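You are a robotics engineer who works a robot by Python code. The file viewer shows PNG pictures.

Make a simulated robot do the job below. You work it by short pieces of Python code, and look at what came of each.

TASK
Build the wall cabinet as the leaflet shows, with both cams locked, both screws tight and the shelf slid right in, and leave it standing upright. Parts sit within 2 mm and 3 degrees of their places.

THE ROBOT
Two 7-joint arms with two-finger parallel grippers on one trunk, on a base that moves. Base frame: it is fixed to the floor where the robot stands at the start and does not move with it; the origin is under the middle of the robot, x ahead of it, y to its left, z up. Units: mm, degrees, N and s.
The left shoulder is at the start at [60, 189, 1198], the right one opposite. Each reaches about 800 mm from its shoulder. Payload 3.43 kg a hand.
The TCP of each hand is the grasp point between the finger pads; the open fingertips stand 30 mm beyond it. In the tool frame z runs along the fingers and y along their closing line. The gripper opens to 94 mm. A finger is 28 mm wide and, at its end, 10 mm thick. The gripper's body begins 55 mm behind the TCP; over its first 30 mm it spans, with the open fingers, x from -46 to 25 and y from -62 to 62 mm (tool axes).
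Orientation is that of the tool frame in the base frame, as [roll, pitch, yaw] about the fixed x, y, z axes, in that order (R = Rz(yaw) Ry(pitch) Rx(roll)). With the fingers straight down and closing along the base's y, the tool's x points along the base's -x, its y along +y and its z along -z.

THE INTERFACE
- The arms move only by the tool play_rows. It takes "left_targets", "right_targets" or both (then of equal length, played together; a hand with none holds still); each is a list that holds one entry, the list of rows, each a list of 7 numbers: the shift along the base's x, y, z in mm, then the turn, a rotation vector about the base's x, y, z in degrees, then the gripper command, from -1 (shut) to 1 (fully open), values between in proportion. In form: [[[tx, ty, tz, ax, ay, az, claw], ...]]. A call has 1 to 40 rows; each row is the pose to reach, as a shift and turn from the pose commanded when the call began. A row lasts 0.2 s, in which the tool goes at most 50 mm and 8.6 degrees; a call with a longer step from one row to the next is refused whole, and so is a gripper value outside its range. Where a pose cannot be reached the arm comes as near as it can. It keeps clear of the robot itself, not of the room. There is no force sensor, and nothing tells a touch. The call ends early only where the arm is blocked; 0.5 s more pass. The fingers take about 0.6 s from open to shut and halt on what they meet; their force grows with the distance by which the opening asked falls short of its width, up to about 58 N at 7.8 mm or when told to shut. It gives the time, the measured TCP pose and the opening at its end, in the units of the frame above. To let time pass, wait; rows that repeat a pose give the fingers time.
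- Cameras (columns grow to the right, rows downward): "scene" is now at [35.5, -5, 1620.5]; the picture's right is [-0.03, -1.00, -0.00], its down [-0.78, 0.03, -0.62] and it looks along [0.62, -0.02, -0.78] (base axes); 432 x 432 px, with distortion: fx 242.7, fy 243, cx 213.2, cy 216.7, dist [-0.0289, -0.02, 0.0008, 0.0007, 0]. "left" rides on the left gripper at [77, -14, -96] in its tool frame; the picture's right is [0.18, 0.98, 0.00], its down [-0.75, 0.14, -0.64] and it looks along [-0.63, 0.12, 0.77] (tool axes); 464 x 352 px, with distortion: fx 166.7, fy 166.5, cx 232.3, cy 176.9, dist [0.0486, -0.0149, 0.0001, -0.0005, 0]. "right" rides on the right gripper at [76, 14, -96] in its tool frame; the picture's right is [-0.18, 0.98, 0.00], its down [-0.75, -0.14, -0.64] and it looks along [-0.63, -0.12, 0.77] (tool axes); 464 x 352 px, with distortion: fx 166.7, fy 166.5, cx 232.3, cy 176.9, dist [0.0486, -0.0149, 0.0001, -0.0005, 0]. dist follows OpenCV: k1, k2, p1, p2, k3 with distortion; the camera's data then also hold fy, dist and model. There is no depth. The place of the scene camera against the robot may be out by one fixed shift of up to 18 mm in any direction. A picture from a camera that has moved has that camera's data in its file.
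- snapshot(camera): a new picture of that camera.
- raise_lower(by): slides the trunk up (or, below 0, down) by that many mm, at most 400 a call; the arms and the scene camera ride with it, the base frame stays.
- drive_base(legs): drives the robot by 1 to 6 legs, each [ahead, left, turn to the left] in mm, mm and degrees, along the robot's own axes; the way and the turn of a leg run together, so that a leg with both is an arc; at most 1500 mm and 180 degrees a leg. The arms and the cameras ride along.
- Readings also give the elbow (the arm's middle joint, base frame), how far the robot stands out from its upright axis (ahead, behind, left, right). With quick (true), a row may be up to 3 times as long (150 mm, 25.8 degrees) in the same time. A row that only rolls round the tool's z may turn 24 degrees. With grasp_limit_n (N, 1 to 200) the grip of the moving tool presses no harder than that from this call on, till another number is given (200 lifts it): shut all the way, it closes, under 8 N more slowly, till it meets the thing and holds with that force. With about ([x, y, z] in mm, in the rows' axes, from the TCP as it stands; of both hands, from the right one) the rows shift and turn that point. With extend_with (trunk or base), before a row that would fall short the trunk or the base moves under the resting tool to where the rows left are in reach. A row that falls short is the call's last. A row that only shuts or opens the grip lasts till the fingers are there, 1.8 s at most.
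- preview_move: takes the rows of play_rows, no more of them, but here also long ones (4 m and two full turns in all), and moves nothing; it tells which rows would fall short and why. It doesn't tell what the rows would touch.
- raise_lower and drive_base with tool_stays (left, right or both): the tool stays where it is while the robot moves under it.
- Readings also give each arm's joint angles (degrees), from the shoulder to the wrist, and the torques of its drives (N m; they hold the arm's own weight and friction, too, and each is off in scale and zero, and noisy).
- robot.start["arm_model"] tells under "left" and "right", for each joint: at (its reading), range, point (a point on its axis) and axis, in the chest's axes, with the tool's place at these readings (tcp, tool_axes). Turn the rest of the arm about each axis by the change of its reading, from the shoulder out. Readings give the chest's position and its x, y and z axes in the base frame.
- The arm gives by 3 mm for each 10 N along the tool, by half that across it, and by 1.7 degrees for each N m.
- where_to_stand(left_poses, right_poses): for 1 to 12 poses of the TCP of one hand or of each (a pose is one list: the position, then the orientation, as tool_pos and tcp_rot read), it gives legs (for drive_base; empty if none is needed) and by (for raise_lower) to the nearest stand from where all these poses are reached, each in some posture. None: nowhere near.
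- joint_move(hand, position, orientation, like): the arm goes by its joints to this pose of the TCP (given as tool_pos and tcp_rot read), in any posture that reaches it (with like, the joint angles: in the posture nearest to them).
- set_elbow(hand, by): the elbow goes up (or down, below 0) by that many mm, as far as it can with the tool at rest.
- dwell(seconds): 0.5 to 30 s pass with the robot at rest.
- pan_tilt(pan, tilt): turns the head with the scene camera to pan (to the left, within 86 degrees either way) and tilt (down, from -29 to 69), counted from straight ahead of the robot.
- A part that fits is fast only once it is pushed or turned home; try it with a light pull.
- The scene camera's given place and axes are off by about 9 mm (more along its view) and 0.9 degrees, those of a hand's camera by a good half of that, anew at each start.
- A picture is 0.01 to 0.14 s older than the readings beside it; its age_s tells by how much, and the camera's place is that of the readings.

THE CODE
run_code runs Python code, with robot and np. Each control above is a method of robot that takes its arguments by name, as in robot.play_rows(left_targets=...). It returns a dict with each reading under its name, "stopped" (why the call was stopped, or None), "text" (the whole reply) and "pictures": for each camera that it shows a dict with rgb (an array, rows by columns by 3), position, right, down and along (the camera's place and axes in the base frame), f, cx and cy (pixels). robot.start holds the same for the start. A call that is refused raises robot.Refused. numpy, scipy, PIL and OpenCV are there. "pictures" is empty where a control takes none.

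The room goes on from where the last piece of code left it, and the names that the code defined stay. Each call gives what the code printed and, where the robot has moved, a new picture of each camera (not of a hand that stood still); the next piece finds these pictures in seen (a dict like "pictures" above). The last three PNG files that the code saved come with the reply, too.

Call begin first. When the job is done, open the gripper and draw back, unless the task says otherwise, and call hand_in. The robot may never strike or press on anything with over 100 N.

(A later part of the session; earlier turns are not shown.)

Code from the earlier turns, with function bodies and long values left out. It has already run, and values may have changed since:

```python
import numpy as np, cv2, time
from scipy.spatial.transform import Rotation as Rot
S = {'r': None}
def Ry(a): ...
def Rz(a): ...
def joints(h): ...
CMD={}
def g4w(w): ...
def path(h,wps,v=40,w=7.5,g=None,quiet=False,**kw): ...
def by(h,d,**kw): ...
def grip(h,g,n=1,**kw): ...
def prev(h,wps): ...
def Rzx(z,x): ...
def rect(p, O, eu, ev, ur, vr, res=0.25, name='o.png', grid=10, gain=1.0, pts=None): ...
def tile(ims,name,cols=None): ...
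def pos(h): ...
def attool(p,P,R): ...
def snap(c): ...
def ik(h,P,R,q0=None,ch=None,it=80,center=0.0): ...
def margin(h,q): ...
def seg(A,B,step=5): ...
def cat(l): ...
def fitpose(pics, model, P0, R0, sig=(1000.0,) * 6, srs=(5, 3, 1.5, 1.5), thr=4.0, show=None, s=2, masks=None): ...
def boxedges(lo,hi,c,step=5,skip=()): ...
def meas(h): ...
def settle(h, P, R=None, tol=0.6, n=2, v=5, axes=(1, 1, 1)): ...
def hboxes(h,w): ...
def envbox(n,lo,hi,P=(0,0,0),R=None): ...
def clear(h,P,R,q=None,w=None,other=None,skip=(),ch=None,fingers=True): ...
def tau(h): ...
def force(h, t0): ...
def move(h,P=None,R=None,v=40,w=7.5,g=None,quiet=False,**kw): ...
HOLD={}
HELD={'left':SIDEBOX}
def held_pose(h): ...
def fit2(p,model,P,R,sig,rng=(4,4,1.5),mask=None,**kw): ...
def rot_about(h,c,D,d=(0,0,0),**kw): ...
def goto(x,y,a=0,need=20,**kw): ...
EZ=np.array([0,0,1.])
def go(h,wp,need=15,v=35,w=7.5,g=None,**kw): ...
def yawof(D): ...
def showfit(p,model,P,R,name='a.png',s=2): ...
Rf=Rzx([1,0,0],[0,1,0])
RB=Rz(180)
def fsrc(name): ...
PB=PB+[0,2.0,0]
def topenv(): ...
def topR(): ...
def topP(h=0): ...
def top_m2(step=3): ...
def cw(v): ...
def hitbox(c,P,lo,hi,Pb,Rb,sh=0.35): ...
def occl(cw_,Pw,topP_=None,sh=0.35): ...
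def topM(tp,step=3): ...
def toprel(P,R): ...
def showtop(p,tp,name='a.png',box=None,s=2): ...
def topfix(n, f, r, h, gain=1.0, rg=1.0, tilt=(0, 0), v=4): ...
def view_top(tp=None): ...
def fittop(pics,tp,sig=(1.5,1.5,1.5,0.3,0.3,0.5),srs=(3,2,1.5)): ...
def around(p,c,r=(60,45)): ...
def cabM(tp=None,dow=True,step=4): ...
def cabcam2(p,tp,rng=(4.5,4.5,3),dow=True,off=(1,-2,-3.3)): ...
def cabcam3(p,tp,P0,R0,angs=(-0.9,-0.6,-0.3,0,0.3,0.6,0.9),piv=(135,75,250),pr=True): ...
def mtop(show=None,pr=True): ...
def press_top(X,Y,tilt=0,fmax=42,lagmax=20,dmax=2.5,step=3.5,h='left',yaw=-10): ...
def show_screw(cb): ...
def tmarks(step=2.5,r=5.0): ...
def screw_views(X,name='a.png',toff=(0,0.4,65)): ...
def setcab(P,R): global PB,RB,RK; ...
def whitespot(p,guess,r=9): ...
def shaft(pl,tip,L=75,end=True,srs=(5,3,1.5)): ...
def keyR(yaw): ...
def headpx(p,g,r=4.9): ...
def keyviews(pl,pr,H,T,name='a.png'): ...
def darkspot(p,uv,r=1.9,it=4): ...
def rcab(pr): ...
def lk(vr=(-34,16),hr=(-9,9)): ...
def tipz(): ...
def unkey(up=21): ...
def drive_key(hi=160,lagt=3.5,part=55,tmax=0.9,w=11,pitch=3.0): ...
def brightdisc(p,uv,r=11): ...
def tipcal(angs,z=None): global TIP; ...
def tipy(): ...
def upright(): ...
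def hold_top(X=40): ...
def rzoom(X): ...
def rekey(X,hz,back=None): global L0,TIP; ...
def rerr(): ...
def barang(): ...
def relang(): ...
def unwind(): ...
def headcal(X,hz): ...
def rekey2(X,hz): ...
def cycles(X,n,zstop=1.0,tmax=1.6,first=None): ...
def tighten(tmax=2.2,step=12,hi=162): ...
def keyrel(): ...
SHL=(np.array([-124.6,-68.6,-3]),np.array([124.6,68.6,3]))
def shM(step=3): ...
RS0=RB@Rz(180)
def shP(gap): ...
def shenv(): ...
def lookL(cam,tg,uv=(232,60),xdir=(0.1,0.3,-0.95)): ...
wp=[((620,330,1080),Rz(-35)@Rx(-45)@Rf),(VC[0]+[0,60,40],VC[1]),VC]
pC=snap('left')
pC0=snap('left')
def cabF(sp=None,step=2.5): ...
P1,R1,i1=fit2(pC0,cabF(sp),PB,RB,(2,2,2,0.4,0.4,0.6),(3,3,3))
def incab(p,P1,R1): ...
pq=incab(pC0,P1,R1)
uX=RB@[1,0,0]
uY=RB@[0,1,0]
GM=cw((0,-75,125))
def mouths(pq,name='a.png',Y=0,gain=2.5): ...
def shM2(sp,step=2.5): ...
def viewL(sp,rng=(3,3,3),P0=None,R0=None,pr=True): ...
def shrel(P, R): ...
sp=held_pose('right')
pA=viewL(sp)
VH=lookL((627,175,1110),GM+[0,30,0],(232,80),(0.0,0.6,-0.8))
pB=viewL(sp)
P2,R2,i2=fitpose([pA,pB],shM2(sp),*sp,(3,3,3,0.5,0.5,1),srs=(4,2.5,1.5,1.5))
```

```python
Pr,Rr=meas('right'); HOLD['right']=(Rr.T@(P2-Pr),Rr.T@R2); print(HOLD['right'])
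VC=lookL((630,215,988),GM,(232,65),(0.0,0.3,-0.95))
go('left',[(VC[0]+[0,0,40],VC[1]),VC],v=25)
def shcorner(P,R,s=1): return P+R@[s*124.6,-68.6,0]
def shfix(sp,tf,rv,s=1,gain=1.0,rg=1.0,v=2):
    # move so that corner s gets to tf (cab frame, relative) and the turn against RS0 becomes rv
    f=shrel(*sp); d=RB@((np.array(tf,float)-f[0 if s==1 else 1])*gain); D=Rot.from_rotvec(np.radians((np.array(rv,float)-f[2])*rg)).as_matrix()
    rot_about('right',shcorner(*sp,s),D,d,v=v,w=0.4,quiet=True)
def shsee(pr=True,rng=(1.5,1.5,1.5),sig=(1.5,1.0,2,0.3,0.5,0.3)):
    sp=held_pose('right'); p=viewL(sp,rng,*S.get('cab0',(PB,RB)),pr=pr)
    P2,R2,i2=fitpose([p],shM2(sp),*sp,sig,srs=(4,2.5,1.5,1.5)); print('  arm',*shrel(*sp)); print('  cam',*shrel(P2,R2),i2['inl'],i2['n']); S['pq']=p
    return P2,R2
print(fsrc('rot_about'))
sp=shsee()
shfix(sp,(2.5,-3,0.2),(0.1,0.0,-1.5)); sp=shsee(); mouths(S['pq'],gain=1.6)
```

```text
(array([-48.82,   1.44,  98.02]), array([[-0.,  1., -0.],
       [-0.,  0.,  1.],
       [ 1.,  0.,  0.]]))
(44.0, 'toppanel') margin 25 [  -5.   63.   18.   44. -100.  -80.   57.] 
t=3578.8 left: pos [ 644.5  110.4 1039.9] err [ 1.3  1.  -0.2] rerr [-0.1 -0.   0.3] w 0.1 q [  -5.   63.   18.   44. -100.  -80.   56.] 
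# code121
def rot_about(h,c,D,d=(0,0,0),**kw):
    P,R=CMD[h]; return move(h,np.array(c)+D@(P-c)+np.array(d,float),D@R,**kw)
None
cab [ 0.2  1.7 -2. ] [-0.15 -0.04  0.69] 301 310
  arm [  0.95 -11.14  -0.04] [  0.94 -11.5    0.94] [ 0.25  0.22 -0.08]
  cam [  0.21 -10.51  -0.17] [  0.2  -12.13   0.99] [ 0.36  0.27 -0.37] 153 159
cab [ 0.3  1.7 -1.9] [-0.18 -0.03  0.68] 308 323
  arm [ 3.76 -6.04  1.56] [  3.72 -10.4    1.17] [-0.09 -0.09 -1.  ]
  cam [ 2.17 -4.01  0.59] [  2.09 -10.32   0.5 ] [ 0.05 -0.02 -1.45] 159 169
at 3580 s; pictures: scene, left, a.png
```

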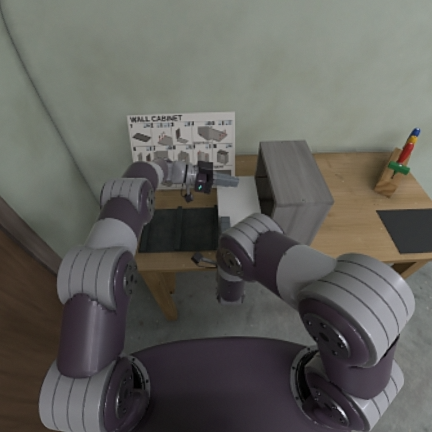

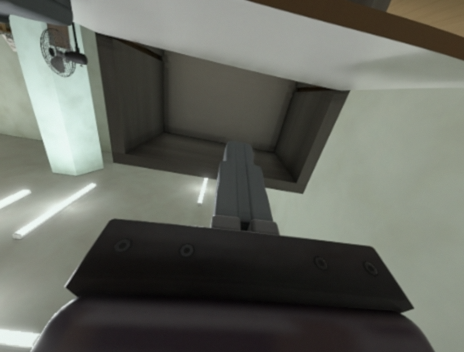

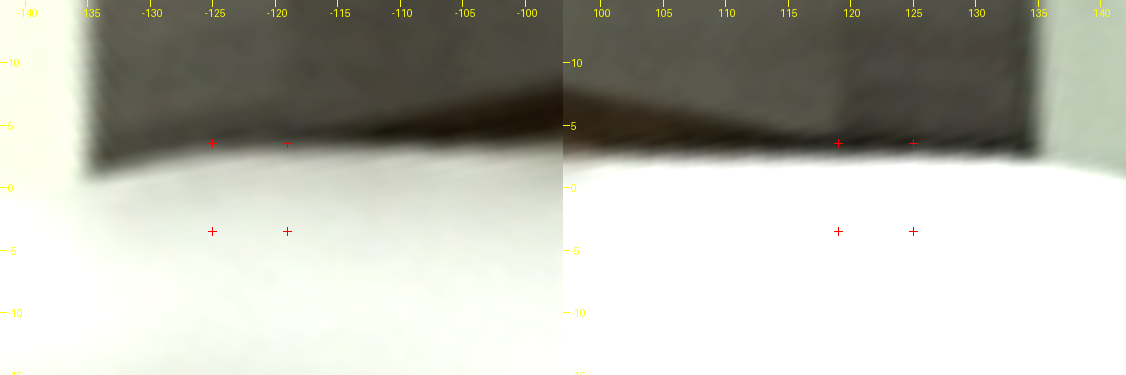

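```python
t0=tau('right')
for k,d in enumerate(([0,-3,-0.3],[0,-2.5,0],[0,-2.5,0])):
    by('right',d,v=1.5,quiet=True); print('F',force('right',t0).round(),'lag',(CMD['right'][0]-pos('right')).round(1)); sp=shsee()
mouths(S['pq'],gain=1.3)
```

```text
F [ 1.  2. -4.] lag [-0.4  1.2  2.5]
cab [ 0.5  1.6 -1.9] [-0.21 -0.03  0.55] 299 315
  arm [ 2.29 -2.05 -0.04] [ 2.25 -6.71 -0.21] [-0.05 -0.04 -1.07]
  cam [1.54 0.37 0.05] [ 1.44 -6.66  0.18] [ 0.02  0.03 -1.62] 166 172
F [-0.  2. -3.] lag [0.5 0.2 1.3]
cab [ 0.4  1.7 -1.9] [-0.18 -0.03  0.61] 296 310
  arm [ 2.89 -0.35  1.27] [ 2.85 -4.62  1.37] [-0.05  0.02 -0.98]
  cam [2.07 1.79 0.48] [ 1.98 -4.9   0.64] [ 0.02  0.04 -1.54] 174 186
F [-1.  1. -1.] lag [1.3 0.5 1. ]
cab [ 0.3  1.8 -1.9] [-0.2  -0.03  0.63] 308 324
  arm [3.54 3.06 0.86] [ 3.5  -1.47  0.86] [-0.06 -0.   -1.04]
  cam [2.2  4.67 0.11] [ 2.11 -2.11  0.23] [ 0.01  0.03 -1.56] 171 182
at 3582 s; pictures: scene, right, a.png
```

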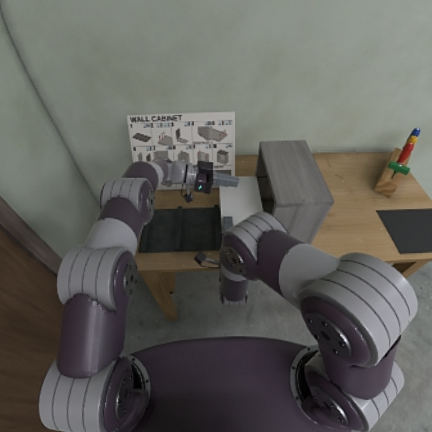

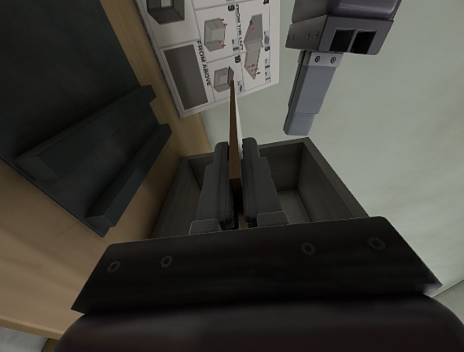

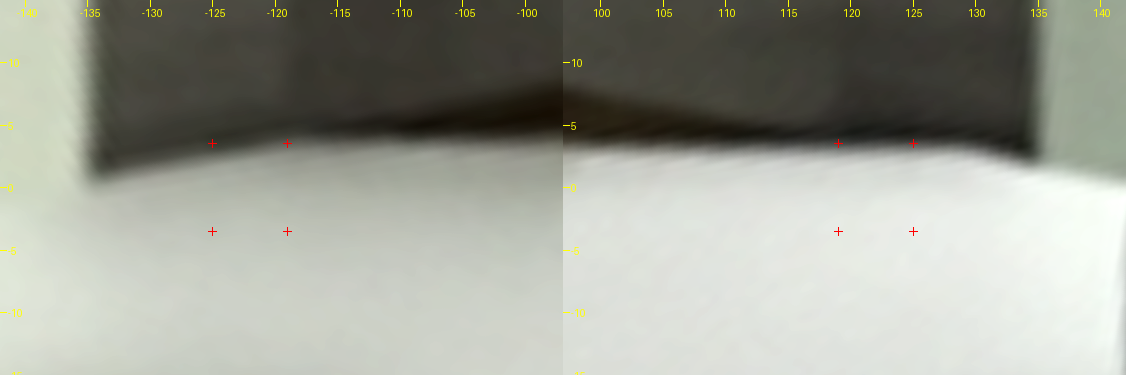

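```python
pA=S['pq']
go('left',[(CMD['left'][0]+[0,0,40],None),VH],v=25)
pB=viewL(sp)
P2,R2,i2=fitpose([pA,pB],shM2(sp),*sp,(3,3,3,0.5,0.5,1),srs=(4,2.5,1.5,1.5)); print(shrel(P2,R2),i2)
tile([rect(pB,GM+[0,0,3],uX,uY,(a,a+45),(-20,20),0.08,None,5,1.5,pts=[(s*X,0) for X in(119,125,135)]) for a,s in((-142,-1),(97,1))],'a.png')
Pr,Rr=meas('right'); HOLD['right']=(Rr.T@(P2-Pr),Rr.T@R2); print(HOLD['right'][0]); sp=(P2,R2)
```

```text
(42.0, 'toppanel') margin 19 [ -18.   61.    3.   38. -145.  -72.   98.] 
t=3584.8 left: pos [ 640.4   62.7 1078.2] err [0.2 1.  0.4] rerr [-0.3  0.1  0.2] w 0.1 q [ -18.   60.    3.   39. -145.  -71.   98.] 
cab [ 0.5  1.5 -2.8] [-0.37 -0.03  0.1 ] 342 372
(array([3.05, 4.68, 0.18]), array([ 2.97, -1.57,  0.21]), array([-0.03,  0.01, -1.44])) {'n': 334, 'inl': 312, 'med': 0.15, 'sd': array([0.1 , 0.12, 0.04, 0.02, 0.03, 0.08])}
[-49.05   0.81  99.01]
at 3585 s; pictures: scene, left, a.png
```

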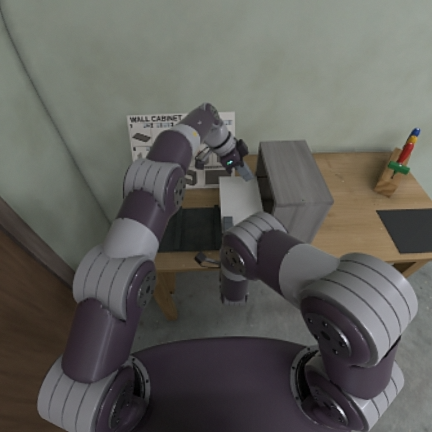

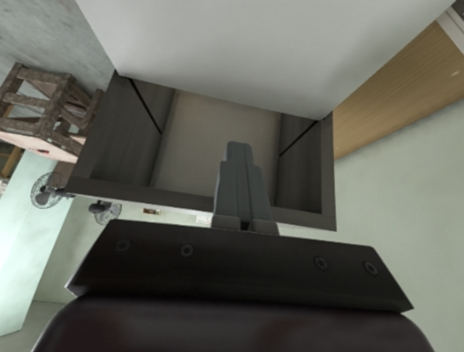

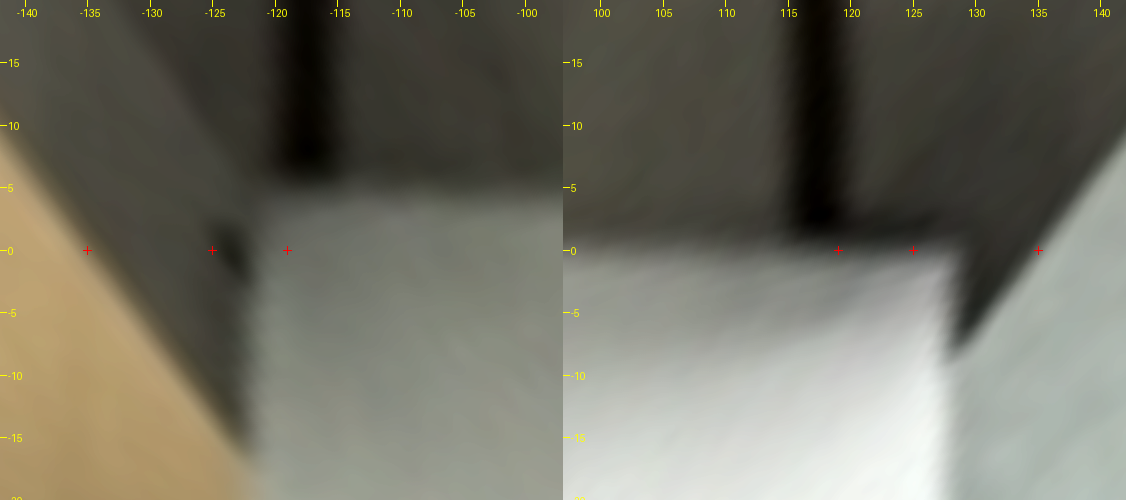

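```python
def plan2(pB,name='a.png',Y=(-20,20)): return tile([rect(pB,GM+[0,0,3],uX,uY,(a,a+45),Y,0.08,None,5,1.5,pts=[(s*X,0) for X in(119,125,135)]) for a,s in((-142,-1),(97,1))],name)
t0=tau('right')
by('right',[3.3,0.7,0],v=1.2,quiet=True); print('F',force('right',t0).round(),'lag',(CMD['right'][0]-pos('right')).round(1))
sp=shsee(sig=(2,1.5,0.5,0.2,0.1,0.4)); plan2(S['pq'])
```

```text
F [-0. -2.  2.] lag [2.9 1.1 2.5]
cab [ 0.6  1.4 -2.9] [-0.33 -0.06  0.09] 340 383
  arm [ 0.84  3.51 -0.64] [ 0.77 -2.46 -0.5 ] [-0.05  0.03 -1.37]
  cam [-0.35  3.67 -0.06] [-0.42 -2.05  0.44] [ 0.1   0.11 -1.32] 160 161
at 3586 s; pictures: scene, right, a.png
```

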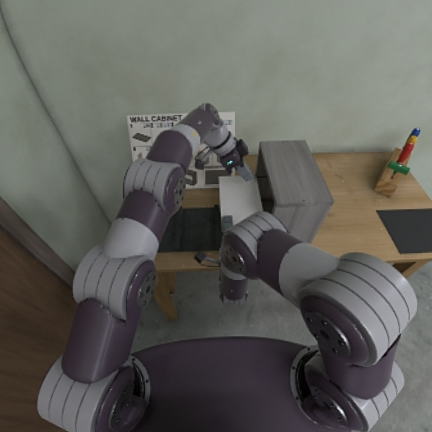

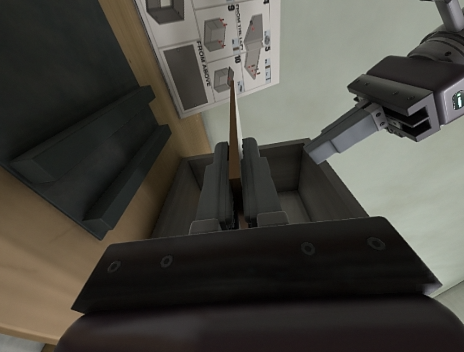

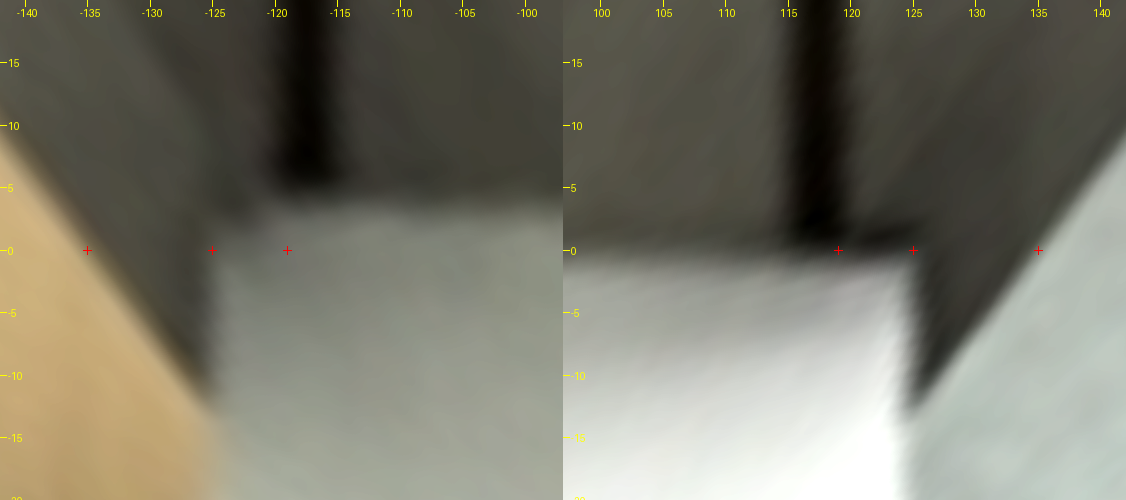

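```python
pB=S['pq']
go('left',[(VC[0]+[0,0,40],VC[1]),VC],v=25)
pA=viewL(sp); P2,R2,i2=fitpose([pA,pB],shM2(sp),*sp,(3,3,3,0.5,0.5,1),srs=(4,2.5,1.5,1.5)); print(shrel(P2,R2),i2['inl'],i2['n']); sp=(P2,R2)
f=shrel(*sp); t0=tau('right')
if abs(f[1][2]-0.25)<0.5:
    for k in range(2):
        rot_about('right',shcorner(*sp),Rz(0.55),(0,-0.5,0),v=1.2,w=0.3,quiet=True); print('F',force('right',t0).round(),'lag',(CMD['right'][0]-pos('right')).round(1)); sp=shsee()
mouths(S['pq'],gain=1.3)
```

```text
(44.0, 'toppanel') margin 25 [  -5.   64.   17.   45. -100.  -80.   56.] 
t=3588.4 left: pos [ 644.   109.3 1038.3] err [ 0.8 -0.1 -1.8] rerr [-0.3  0.   0.3] w 0.1 q [ -5.  63.  17.  46. -99. -80.  56.] 
cab [-0.5  1.4 -1.8] [-0.14 -0.01  0.56] 287 302
(array([-0.26,  3.57,  0.21]), array([-0.32, -1.73, -0.11]), array([-0.02, -0.07, -1.22])) 307 328
F [-1. -3.  3.] lag [-0.   0.2  1.1]
cab [-0.3  1.4 -1.7] [-0.21 -0.02  0.46] 281 303
  arm [-0.69  3.88  0.21] [-0.72  0.02 -0.13] [ 0.06 -0.08 -0.89]
  cam [-2.59  6.01  0.52] [-2.64  0.94  0.21] [ 0.08 -0.07 -1.17] 179 182
F [ 1. -1. -1.] lag [0.1 1.8 1.3]
cab [ 0.8  1.3 -2.1] [-0.23 -0.15 -0.2 ] 264 283
  arm [-0.98  4.54  0.52] [-0.98  3.33  0.29] [-0.03 -0.05 -0.28]
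  cam [-1.63  6.3   0.7 ] [-1.64  5.29  1.77] [-0.02  0.25 -0.23] 192 194
at 3590 s; pictures: scene, right, left, a.png
```

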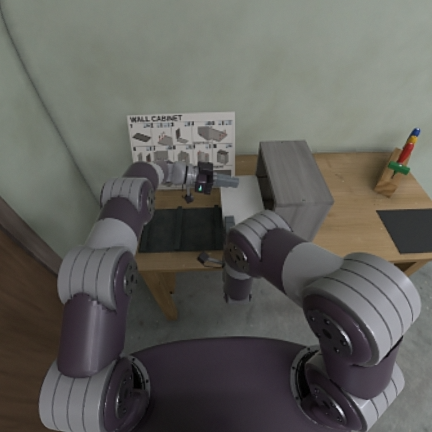

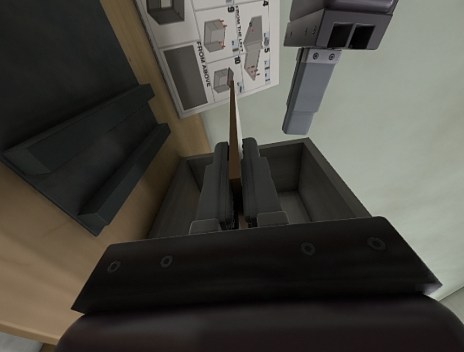

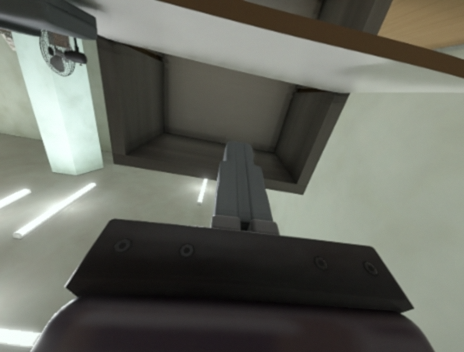

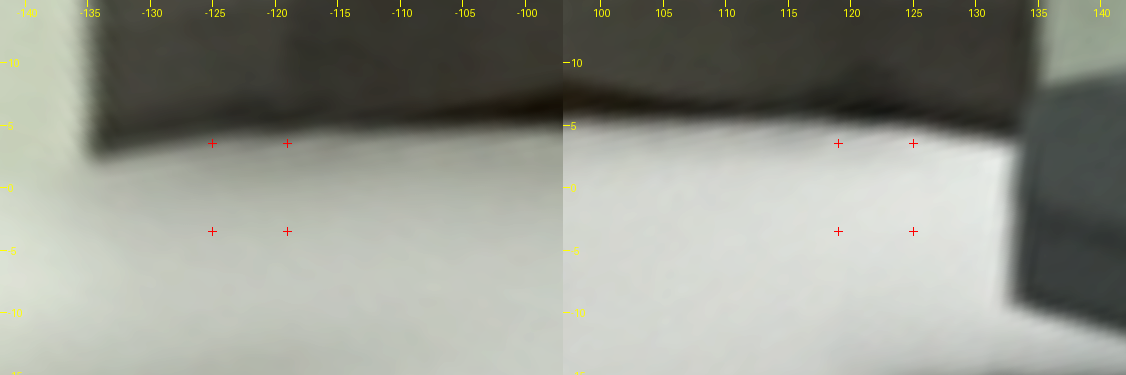

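```python
go('left',[(CMD['left'][0]+[0,0,40],None),VH],v=25)
sp=shsee(sig=(2,2,0.4,0.2,0.1,0.5)); plan2(S['pq'])
```

```text
(42.0, 'toppanel') margin 19 [ -18.   61.    2.   39. -145.  -71.   98.] 
t=3592.7 left: pos [ 641.4   62.2 1077.4] err [ 1.1  0.5 -0.4] rerr [-0.2 -0.1 -0.1] w 0.1 q [ -18.   61.    2.   40. -144.  -71.   97.] 
cab [ 0.5  2.  -2. ] [-0.29  0.   -0.03] 350 390
  arm [-0.93  5.02  0.09] [-0.93  3.87 -0.57] [-0.07 -0.15 -0.26]
  cam [-0.2   4.94  0.76] [-0.2   4.12  0.44] [ 0.02 -0.07 -0.19] 154 154
at 3593 s; pictures: scene, left, a.png
```

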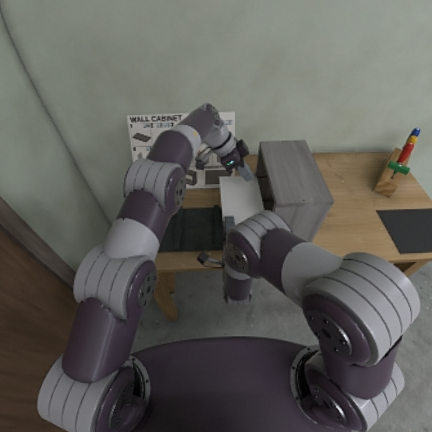

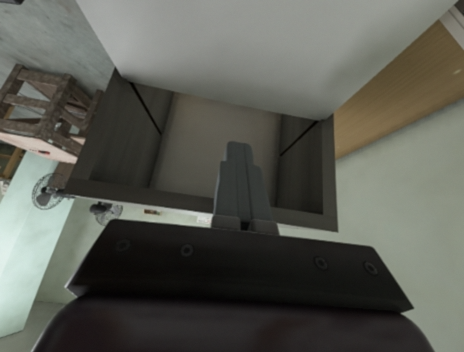

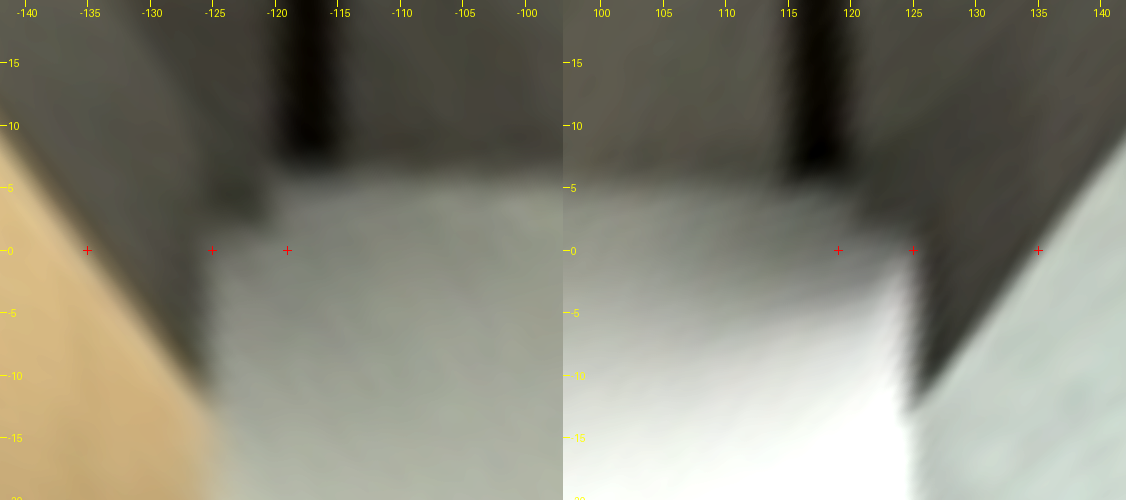

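```python
rot_about('right',shcorner(*sp),Rz(0.2),(-0.3,0,0),v=1.2,w=0.3,quiet=True)
t0=tau('right'); c0=S['cab'][0]+S['cab'][1]@[0,-75,125]
for k,d in enumerate((6,8,10,12,14)):
    by('right',uY*d,v=3,quiet=True); print('F',force('right',t0).round(),'lag',(CMD['right'][0]-pos('right')).round(1)); sp=shsee(sig=(2,2,0.4,0.2,0.1,0.5))
    if np.linalg.norm((S['cab'][0]+S['cab'][1]@[0,-75,125]-c0)[:2])>2: print('cabinet moves'); break
plan2(S['pq'],Y=(-20,70))
```

```text
F [-1. -2.  1.] lag [-0.4  0.4  2.2]
cab [ 0.8  1.1 -2.4] [-0.34  0.04 -0.03] 337 372
  arm [-0.69 10.28 -0.83] [-0.69  9.03 -1.04] [-0.02 -0.05 -0.29]
  cam [ 0.35 10.49  0.57] [0.35 9.69 0.9 ] [ 0.1   0.08 -0.19] 125 131
F [-1. -0.  3.] lag [0.7 1.5 1.2]
cab [ 0.8  1.  -2.3] [-0.32  0.06 -0.05] 345 367
  arm [-0.26 19.49  0.38] [-0.27 18.36 -0.05] [-0.03 -0.1  -0.26]
  cam [ 0.35 18.49  0.68] [ 0.35 18.16  0.69] [ 0.1   0.   -0.08] 140 145
F [-2.  0.  1.] lag [-0.3  2.3  2.4]
cab [ 0.7  1.1 -2.3] [-0.33  0.05 -0.01] 353 384
  arm [-0.09 31.01 -0.82] [-0.09 29.55 -1.24] [-0.07 -0.1  -0.33]
  cam [ 0.5  29.81  0.09] [ 0.5  28.71 -0.02] [ 0.05 -0.02 -0.25] 155 159
F [-1.  3. -4.] lag [ 0.1 -0.5  2. ]
cab [ 0.8  1.1 -2.4] [-0.33  0.05 -0.05] 330 349
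  arm [-0.22 39.47  0.05] [-0.22 38.49 -0.57] [-0.09 -0.14 -0.23]
  cam [ 0.45 40.19  0.35] [ 0.45 40.23 -0.04] [ 0.17 -0.09  0.01] 162 171
F [-1.  1.  0.] lag [1.  0.4 2.1]
cab [ 0.7  1.  -2.4] [-0.33  0.03  0.01] 324 347
  arm [ 0.38 54.87 -0.57] [ 0.38 53.62 -0.77] [-0.03 -0.04 -0.29]
  cam [-0.85 55.13 -0.32] [-0.85 55.21 -0.39] [-0.09 -0.02  0.02] 219 223
at 3599 s; pictures: scene, right, a.png
```

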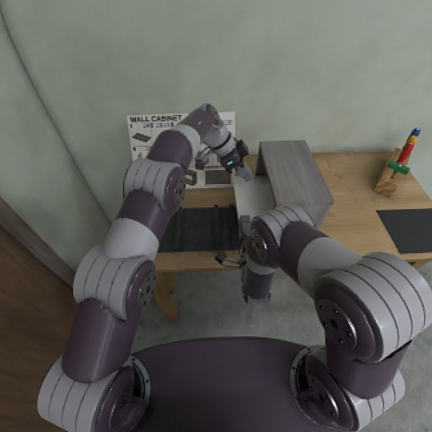

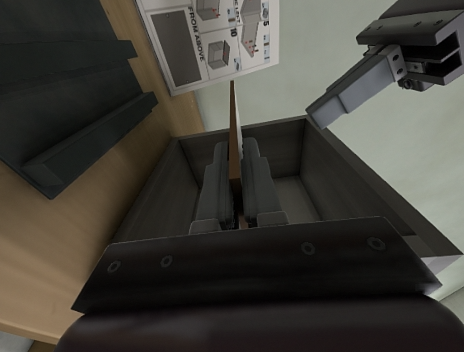

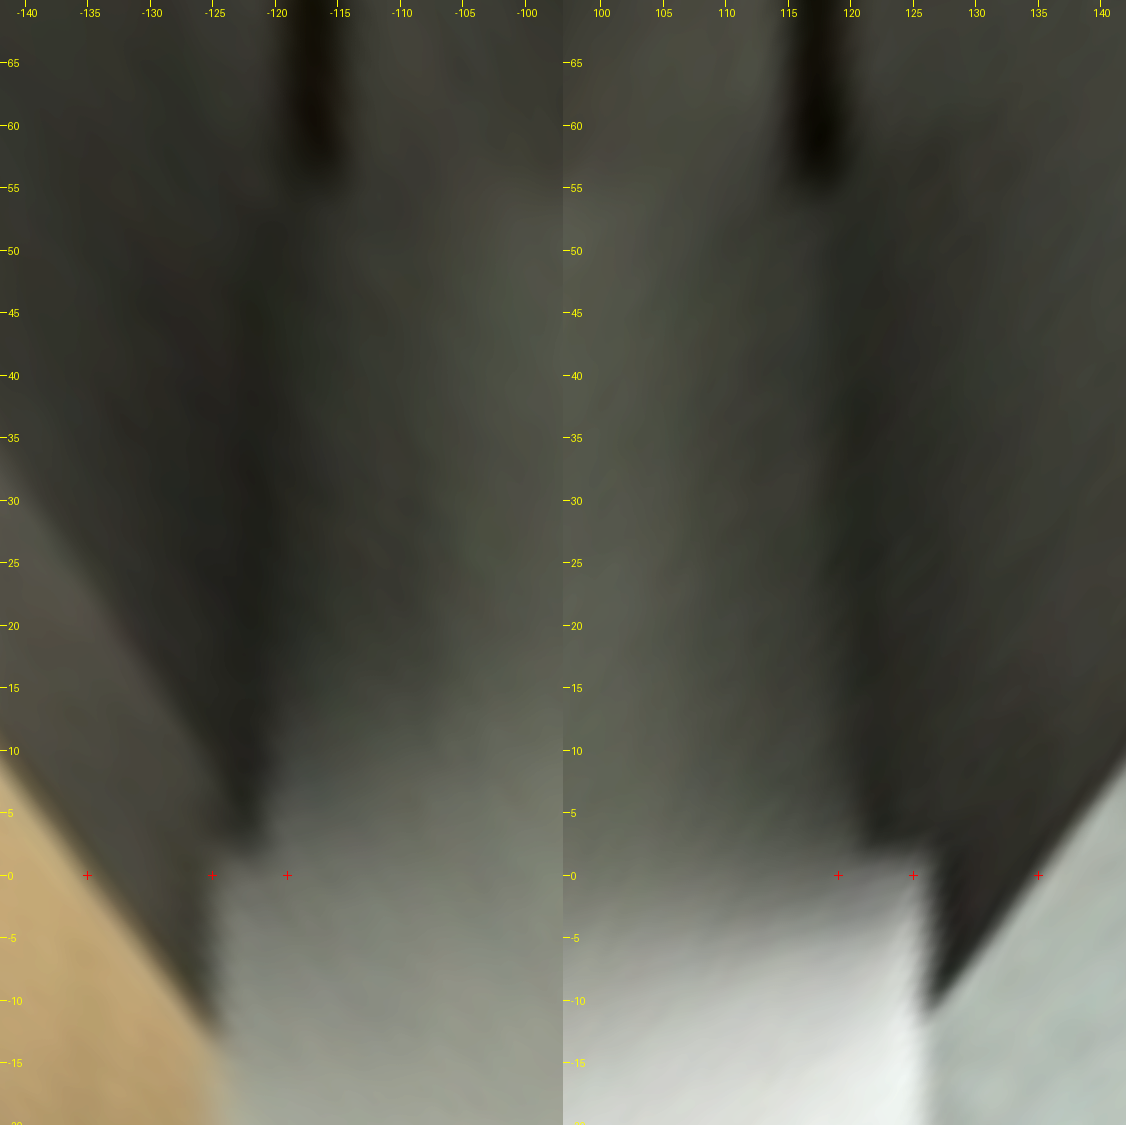

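```python
for k,d in enumerate((13,13,11)):
    by('right',uY*d,v=3,quiet=True); print('F',force('right',t0).round(),'lag',(CMD['right'][0]-pos('right')).round(1)); sp=shsee(sig=(0.5,2,0.4,0.2,0.1,0.3))
    if np.linalg.norm((S['cab'][0]+S['cab'][1]@[0,-75,125]-c0)[:2])>2: print('cabinet moves'); break
print(pos('right'),joints('right'))
```

```text
F [ 0.  1. -4.] lag [0.5 0.4 2.4]
cab [ 0.9  0.7 -2.4] [-0.54  0.04 -0.17] 397 413
  arm [ 0.24 67.56 -0.59] [ 0.23 66.47 -1.24] [-0.06 -0.15 -0.25]
  cam [-0.69 67.85 -0.6 ] [-0.69 68.78 -1.15] [ 0.06 -0.12  0.21] 249 257
F [-1. -0. -1.] lag [0.6 1.2 0.9]
cab [ 0.9  0.8 -2.4] [-0.55  0.02 -0.12] 385 422
  arm [ 0.4  81.36  0.24] [ 0.4  80.17  0.08] [-0.05 -0.04 -0.27]
  cam [-0.12 81.36 -0.26] [-0.12 81.97 -0.37] [ 0.17 -0.02  0.14] 221 227
F [ 0. -2. -2.] lag [-0.1  0.4  2.4]
cab [ 0.9  0.8 -2.3] [-0.51  0.02 -0.14] 380 436
  arm [ 0.24 92.31 -0.56] [ 0.24 90.83 -1.18] [-0.12 -0.14 -0.34]
  cam [-0.48 92.76 -0.71] [-0.48 93.2  -1.17] [-0.04 -0.11  0.1 ] 213 221
[527.58  26.12 959.  ] [-12.5  23.4  79.   83.3  12.  -96.1  90.9]
at 3603 s; pictures: scene, right
```

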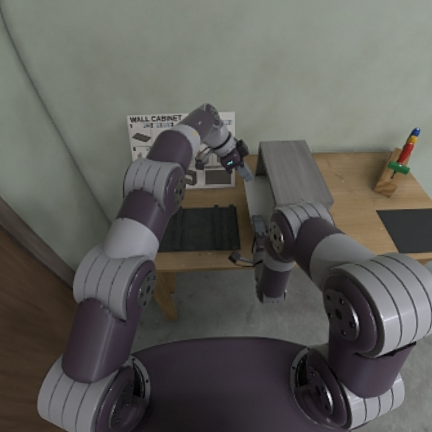

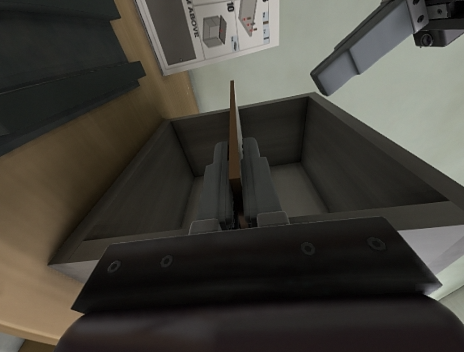

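```python
grip('right',g4w(14),2,quiet=True); grip('right',g4w(30),2,quiet=True); HELD.pop('right',None); S['shin']=False
wp=[(CMD['right'][0]+[-30,6,0],None),(CMD['right'][0]+[-68,15,0],None)]; print(prev('right',wp))
path('right',wp[:1],v=8)
SP=(cw((0,-75-68.6+92.5,125)),RS0); envbox('shelf',SHL[0],SHL[1],*SP)
path('right',wp[1:],v=10)
pB=viewL(SP); P2,R2,i2=fitpose([pB],shM2(SP),*SP,(0.5,2,0.4,0.2,0.1,0.3),srs=(4,2.5,1.5,1.5)); print(shrel(P2,R2),i2['inl'],i2['n'])
```

```text
every row is in reach
t=3605.4 right: pos [497.4  32.3 960.3] err [-0.1 -0.2 -1.1] rerr [ 0.1  0.2 -0.1] w 29.7 q [ -16.   21.   82.   87.   16. -100.   92.] 
t=3606.8 right: pos [459.2  41.1 960.2] err [-0.3 -0.4 -1.2] rerr [ 0.1  0.1 -0.1] w 29.7 q [ -23.   19.   86.   90.   23. -104.   96.] 
cab [ 0.8  0.8 -2.4] [-0.52  0.05 -0.09] 368 437
(array([ 0.45, 92.14, -0.75]), array([ 0.45, 92.31, -0.46]), array([0.24, 0.07, 0.04])) 244 259
at 3607 s; pictures: scene, right
```

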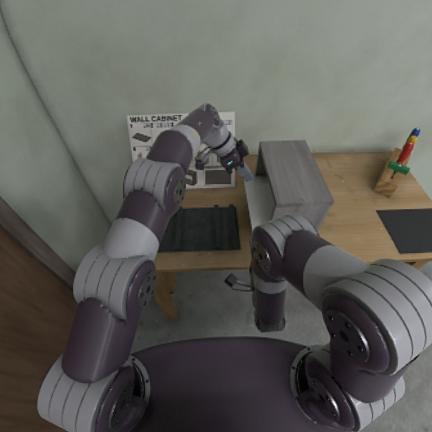

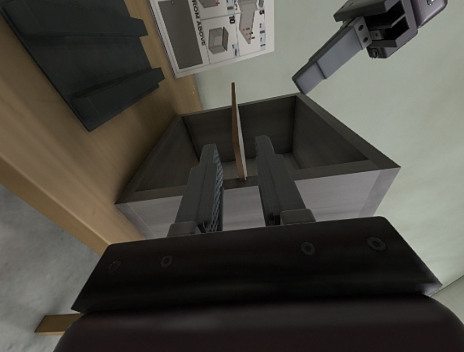

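```python
def Rpush(yaw,pitch=15): 
    z=Rz(yaw)@Ry(pitch)@[1,0,0]; return Rzx(z,-EZ)
go('left',[(CMD['left'][0]+[-10,110,10],None),((540,340,1060),Rpush(-55))],v=25)
goto(-50,165)
go('right',[((390,-60,1000),Rf)],g=-1)
goto(-50,-70)
go('right',[((400,-270,990),Rz(15)@Rf),((410,-330,985),Rz(35)@Rf)])
go('left',[((450,220,1020),Rpush(-45))])
for bx,z in((110,1160),(140,1160),(110,1200),(140,1200)):
    ch=(np.array([bx,-70,z],float),np.eye(3))
    for h,P,R in(('left',(620,80,968),Rpush(-78)),('left',(620,25,968),Rpush(-78)),('right',(620,-170,962),Rz(75)@Rf),('right',(620,-230,962),Rz(75)@Rf)):
        q,e1,e2=ik(h,np.array(P,float),R,joints(h),ch,center=10); print(bx,z,h,q.round(),round(e1),round(margin(h,q)),clear(h,np.array(P,float),R,q,other=False,ch=ch,skip=('shelf','back')))
```

```text
(56.8, 'toppanel') margin 20 [ 25.  19.  44.  94. -87. -72.  25.] 
t=3610.6 left: pos [ 541.5  340.5 1059. ] err [ 1.5  0.5 -1. ] rerr [ 0.2 -0.3  0.4] w 0.1 q [ 25.  18.  43.  94. -87. -72.  25.] 
base [-43.8 164.5   0. ] None [] L [ 451.  337. 1058.] R [368.  38. 960.]
(71.4, 'sR') margin 10 [  11.    9.   80.  100.  -12. -100.   88.] 
t=3613.6 right: pos [ 388.6  -60.8 1000.2] err [-1.4 -0.8  0.2] rerr [0.2 0.  0.2] w 0.0 q [  12.    9.   80.  101.  -12. -100.   88.] 
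base [-51.9 -72.8   0.2] None [] L [ 442.  101. 1060.] R [ 380. -297.  999.]
(118.5, 'sR') margin 15 [ 38.  26.  68.  78. -74. -88.  98.] 
t=3617.3 right: pos [ 411.7 -329.9  986.5] err [1.7 0.1 1.5] rerr [-0.1 -0.2  0.2] w 0.0 q [ 38.  25.  68.  79. -74. -88.  98.] 
(93.8, 'sR') margin 38 [ 39.  30.  41.  83. -91. -74.  26.] 
t=3618.6 left: pos [ 450.6  220.7 1017.3] err [ 0.6  0.7 -2.7] rerr [ 0.1 -0.1 -0.1] w 0.1 q [ 39.  31.  41.  84. -91. -74.  26.] 
110 1160 left [  21.   49.   35.   69. -105.  -81.   27.] 0 34 (43.4, 'white')
110 1160 left [ 14.  47.  37.  72. -98. -77.  25.] 0 38 (43.4, 'white')
110 1160 right [ 16.  52.  48.  58. -90. -90. 113.] 0 25 (68.7, 'sR')
110 1160 right [ 23.  56.  44.  54. -97. -94. 116.] 0 21 (79.5, 'table')
140 1160 left [  22.   45.   38.   75. -105.  -80.   22.] 0 35 (43.4, 'white')
140 1160 left [ 15.  42.  40.  78. -98. -77.  20.] 0 38 (43.4, 'white')
140 1160 right [ 17.  48.  51.  64. -92. -91. 108.] 0 24 (68.7, 'sR')
140 1160 right [ 25.  51.  48.  60. -99. -94. 111.] 0 21 (79.5, 'table')
110 1200 left [  21.   56.   34.   64. -104.  -80.   25.] 0 35 (43.4, 'white')
110 1200 left [ 14.  54.  37.  67. -97. -77.  23.] 0 38 (43.4, 'white')
110 1200 right [ 16.  61.  46.  52. -90. -90. 112.] 0 25 (68.7, 'sR')
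110 1200 right [ 23.  64.  41.  49. -97. -94. 115.] 0 21 (79.5, 'table')
140 1200 left [  22.   52.   38.   70. -105.  -79.   20.] 0 36 (43.4, 'white')
140 1200 left [ 15.  49.  40.  73. -97. -76.  18.] 0 39 (43.4, 'white')
140 1200 right [ 17.  56.  50.  57. -92. -91. 106.] 0 24 (68.7, 'sR')
140 1200 right [ 25.  60.  46.  54. -99. -93. 110.] 0 22 (79.5, 'table')
at 3619 s; pictures: scene, right, left
```

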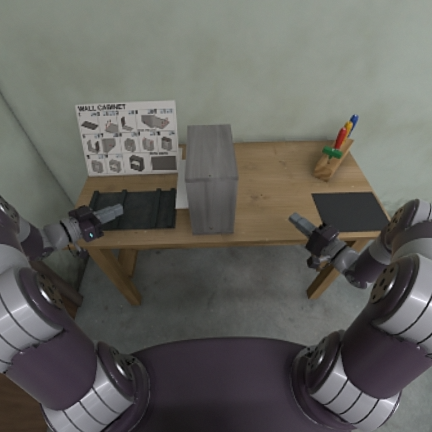

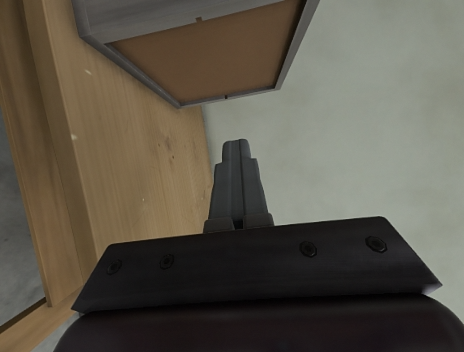

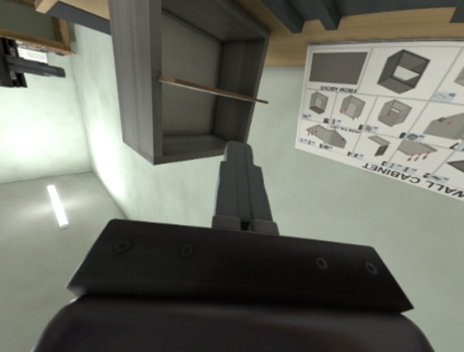

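```python
goto(135,-70)
RR=Rz(78)@Rf; RLp=Rpush(-83,6)
go('right',[((610,-290,975),Rz(60)@Rf),((617,-225,961.5),RR)],v=25)
go('left',[((625,180,985),Rpush(-70,10)),((623,130,964.5),RLp)],v=25,g=g4w(30))
print(settle('left',[623,130,964.5]),settle('right',[617,-225,961.5]))
def cabK(step=3):
    def m(c):
        l=[]
        for s in(-1,1): l+=[seg((s*135,75,-14),(s*135,75,264),step),seg((s*119,75,2),(s*119,75,248),step)]
        l+=[seg((-133,75,Z),(133,75,Z),step) for Z in(266,-16)]+[seg((-117,75,Z),(117,75,Z),step) for Z in(250,0)]
        return cat(l)
    return m
pr=snap('right'); P1,R1,i1=fit2(pr,cabK(),PB,RB,(3,3,2,0.4,0.4,0.6),(4.5,4.5,3)); print('right sees',(P1+R1@[0,66.5,125]).round(1),yawof(R1),i1['inl'],i1['n']); showfit(pr,cabK(),P1,R1,'b.png'); KB=P1+R1@[0,66.5,125]
pL=viewL(SP,(4.5,4.5,3)); showfit(pL,cabF(SP),PB,RB,'a.png')
P2,R2,i2=fitpose([pL],shM2(SP),*SP,(0.5,2,0.4,0.2,0.1,0.3),srs=(4,2.5,1.5,1.5)); print(shrel(P2,R2),i2['inl'],i2['n'],'left tool in cab frame',pL['tp'],S['praw']['tp'])
```

```text
base [132.3 -75.2   0.2] None [] L [ 634.  223. 1017.] R [ 596. -327.  985.]
(50.6, 'back') margin 20 [  24.   48.   51.   55. -101.  -95.  115.] 
t=3622.9 right: pos [ 615.9 -225.2  964.3] err [-1.1 -0.2  2.8] rerr [ 0.1 -0.1  0.3] w 0.0 q [  24.   48.   50.   56. -101.  -95.  114.] 
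(24.5, 'white') margin 20 [  28.   57.   32.   61. -111.  -95.   28.] 
t=3625.4 left: pos [624.4 129.9 964.9] err [ 1.4 -0.1  0.4] rerr [ 0.  -0.2 -0.1] w 30.0 q [  28.   57.   32.   61. -111.  -95.   28.] 
[ 0.1  -0.69  0.08] [-0.59  0.25 -0.86]
right sees [ 627.2 -140.6  959.8] -179.91994915489545 314 319
cab [ 0.4  1.  -0.8] [ 0.13 -0.14  0.05] 274 289
(array([ 0.34, 94.01,  0.14]), array([ 0.33, 93.3 ,  0.47]), array([-0.24,  0.07, -0.16])) 203 216 left tool in cab frame [622.29 130.03 965.27] [622.62 131.06 964.78]
at 3627 s; pictures: scene, right, left, b.png, a.png
```

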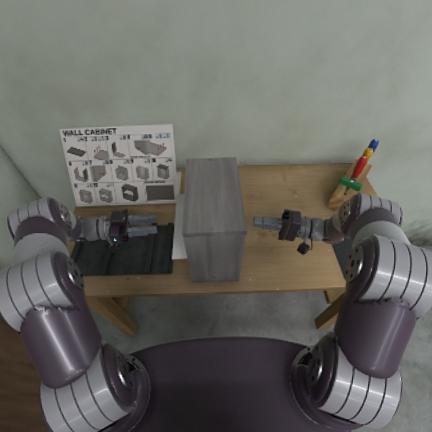

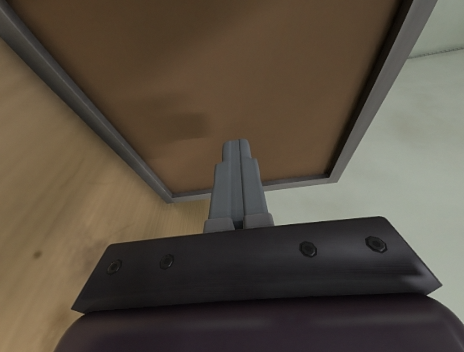

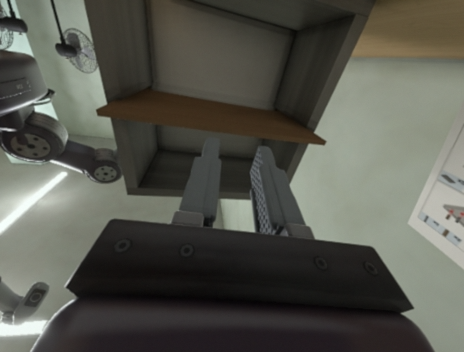

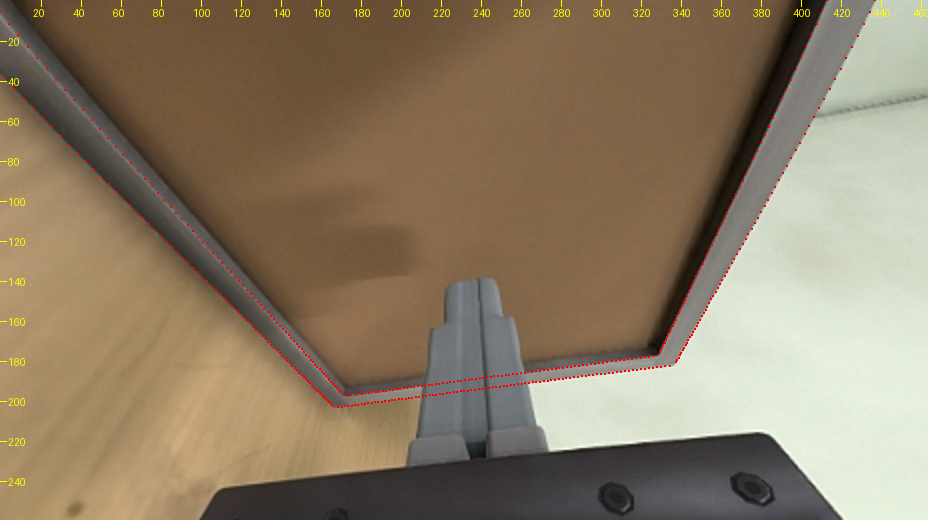

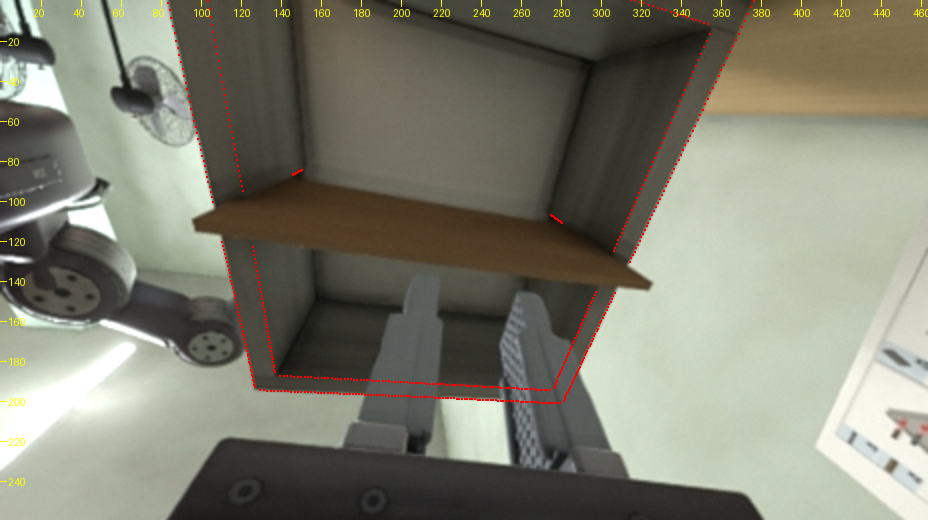

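```python
move('right',[620,-180,960],RR,v=8,quiet=True); print(settle('right',[620,-173.2,961.5],v=2))
RLp=Rpush(-89.5,6)
move('left',[626.5,84,964.5],RLp,v=8,quiet=True); print(settle('left',[626.5,84,964.5]))
tR=tau('right'); t0=tau('left'); PR0=meas('right')[0]
def shdepth(d0,pr=True,name=None):
    sp=(cw((0,-75-68.6+d0,125)),RS0); p=viewL(sp,(3,3,1.5),pr=pr)
    P2,R2,i2=fitpose([p],shM2(sp),*sp,(0.3,2,0.3,0.1,0.1,0.2),srs=(3,2,1.5,1.5)); f=shrel(P2,R2); print('   shelf',*f,i2['inl'],i2['n'],' tips at depth',(RB.T@(p['tp']+p['tR'][:,2]*29-GM)).round(1)); S['pq']=p
    if name: showfit(p,shM2(sp),P2,R2,name,s=3)
    return (f[0][1]+f[1][1])/2
d=93.5
for st in (12,12,12,10):
    by('left',uY*st,v=3,quiet=True); P=meas('left')[0]; print('L',P.round(1),'lag',(CMD['left'][0]-P).round(1),'F',force('left',t0).round(),'R',(meas('right')[0]-PR0).round(1),force('right',tR).round())
    d=shdepth(max(d,137.2-(P[1]-1-29)),name='a.png')
    if abs(force('left',t0)[1])>12: break
```

```text
[ 0.11 -0.84 -0.19]
[ 0.7  -0.47  0.47]
L [627.5  71.7 965.6] lag [-0.2  0.6 -0.4] F [ 3.  0. -3.] R [-0.1  0.   0. ] [ 1. -0. -1.]
cab [ 1.3  0.9 -2. ] [-0.   -0.05 -0.11] 290 308
   shelf [-0.18 96.29  0.65] [-0.18 96.65  0.71] [-0.05  0.01  0.08] 187 200  tips at depth [ -0.4 -42.1   3.1]
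L [626.1  60.8 965. ] lag [ 1.1 -0.5  0.1] F [ 2.  1. -1.] R [-0.  -0.1 -0. ] [ 1. -0. -1.]
cab [-0.1  2.  -1.3] [-0.03 -0.11  0.01] 261 276
   shelf [ -0.34 108.27   0.44] [ -0.34 108.86   0.45] [-0.03  0.    0.14] 172 187  tips at depth [ -0.5 -30.1   1.9]
L [625.8  47.6 965.4] lag [ 1.5  0.8 -0.2] F [ 2.  1. -2.] R [-0.  -0.1  0. ] [ 1. -0. -1.]
cab [ 0.3  1.7 -1.1] [-0.03 -0.09 -0.07] 232 238
   shelf [ -0.58 120.79   0.12] [ -0.59 121.87   0.06] [-0.02 -0.01  0.25] 173 185  tips at depth [  0.3 -17.1   2. ]
L [627.   38.  965.7] lag [ 0.4  0.4 -0.5] F [ 2.  2. -2.] R [-0.  -0.2  0. ] [ 1. -0. -1.]
cab [ 1.2  2.1 -0.2] [-0.12 -0.1  -0.04] 215 225
   shelf [ -0.15 133.46   0.12] [ -0.15 134.13   0.06] [-0.12 -0.02  0.15] 121 151  tips at depth [ 0.1 -7.2  1.4]
at 3638 s; pictures: scene, right, left, a.png
```

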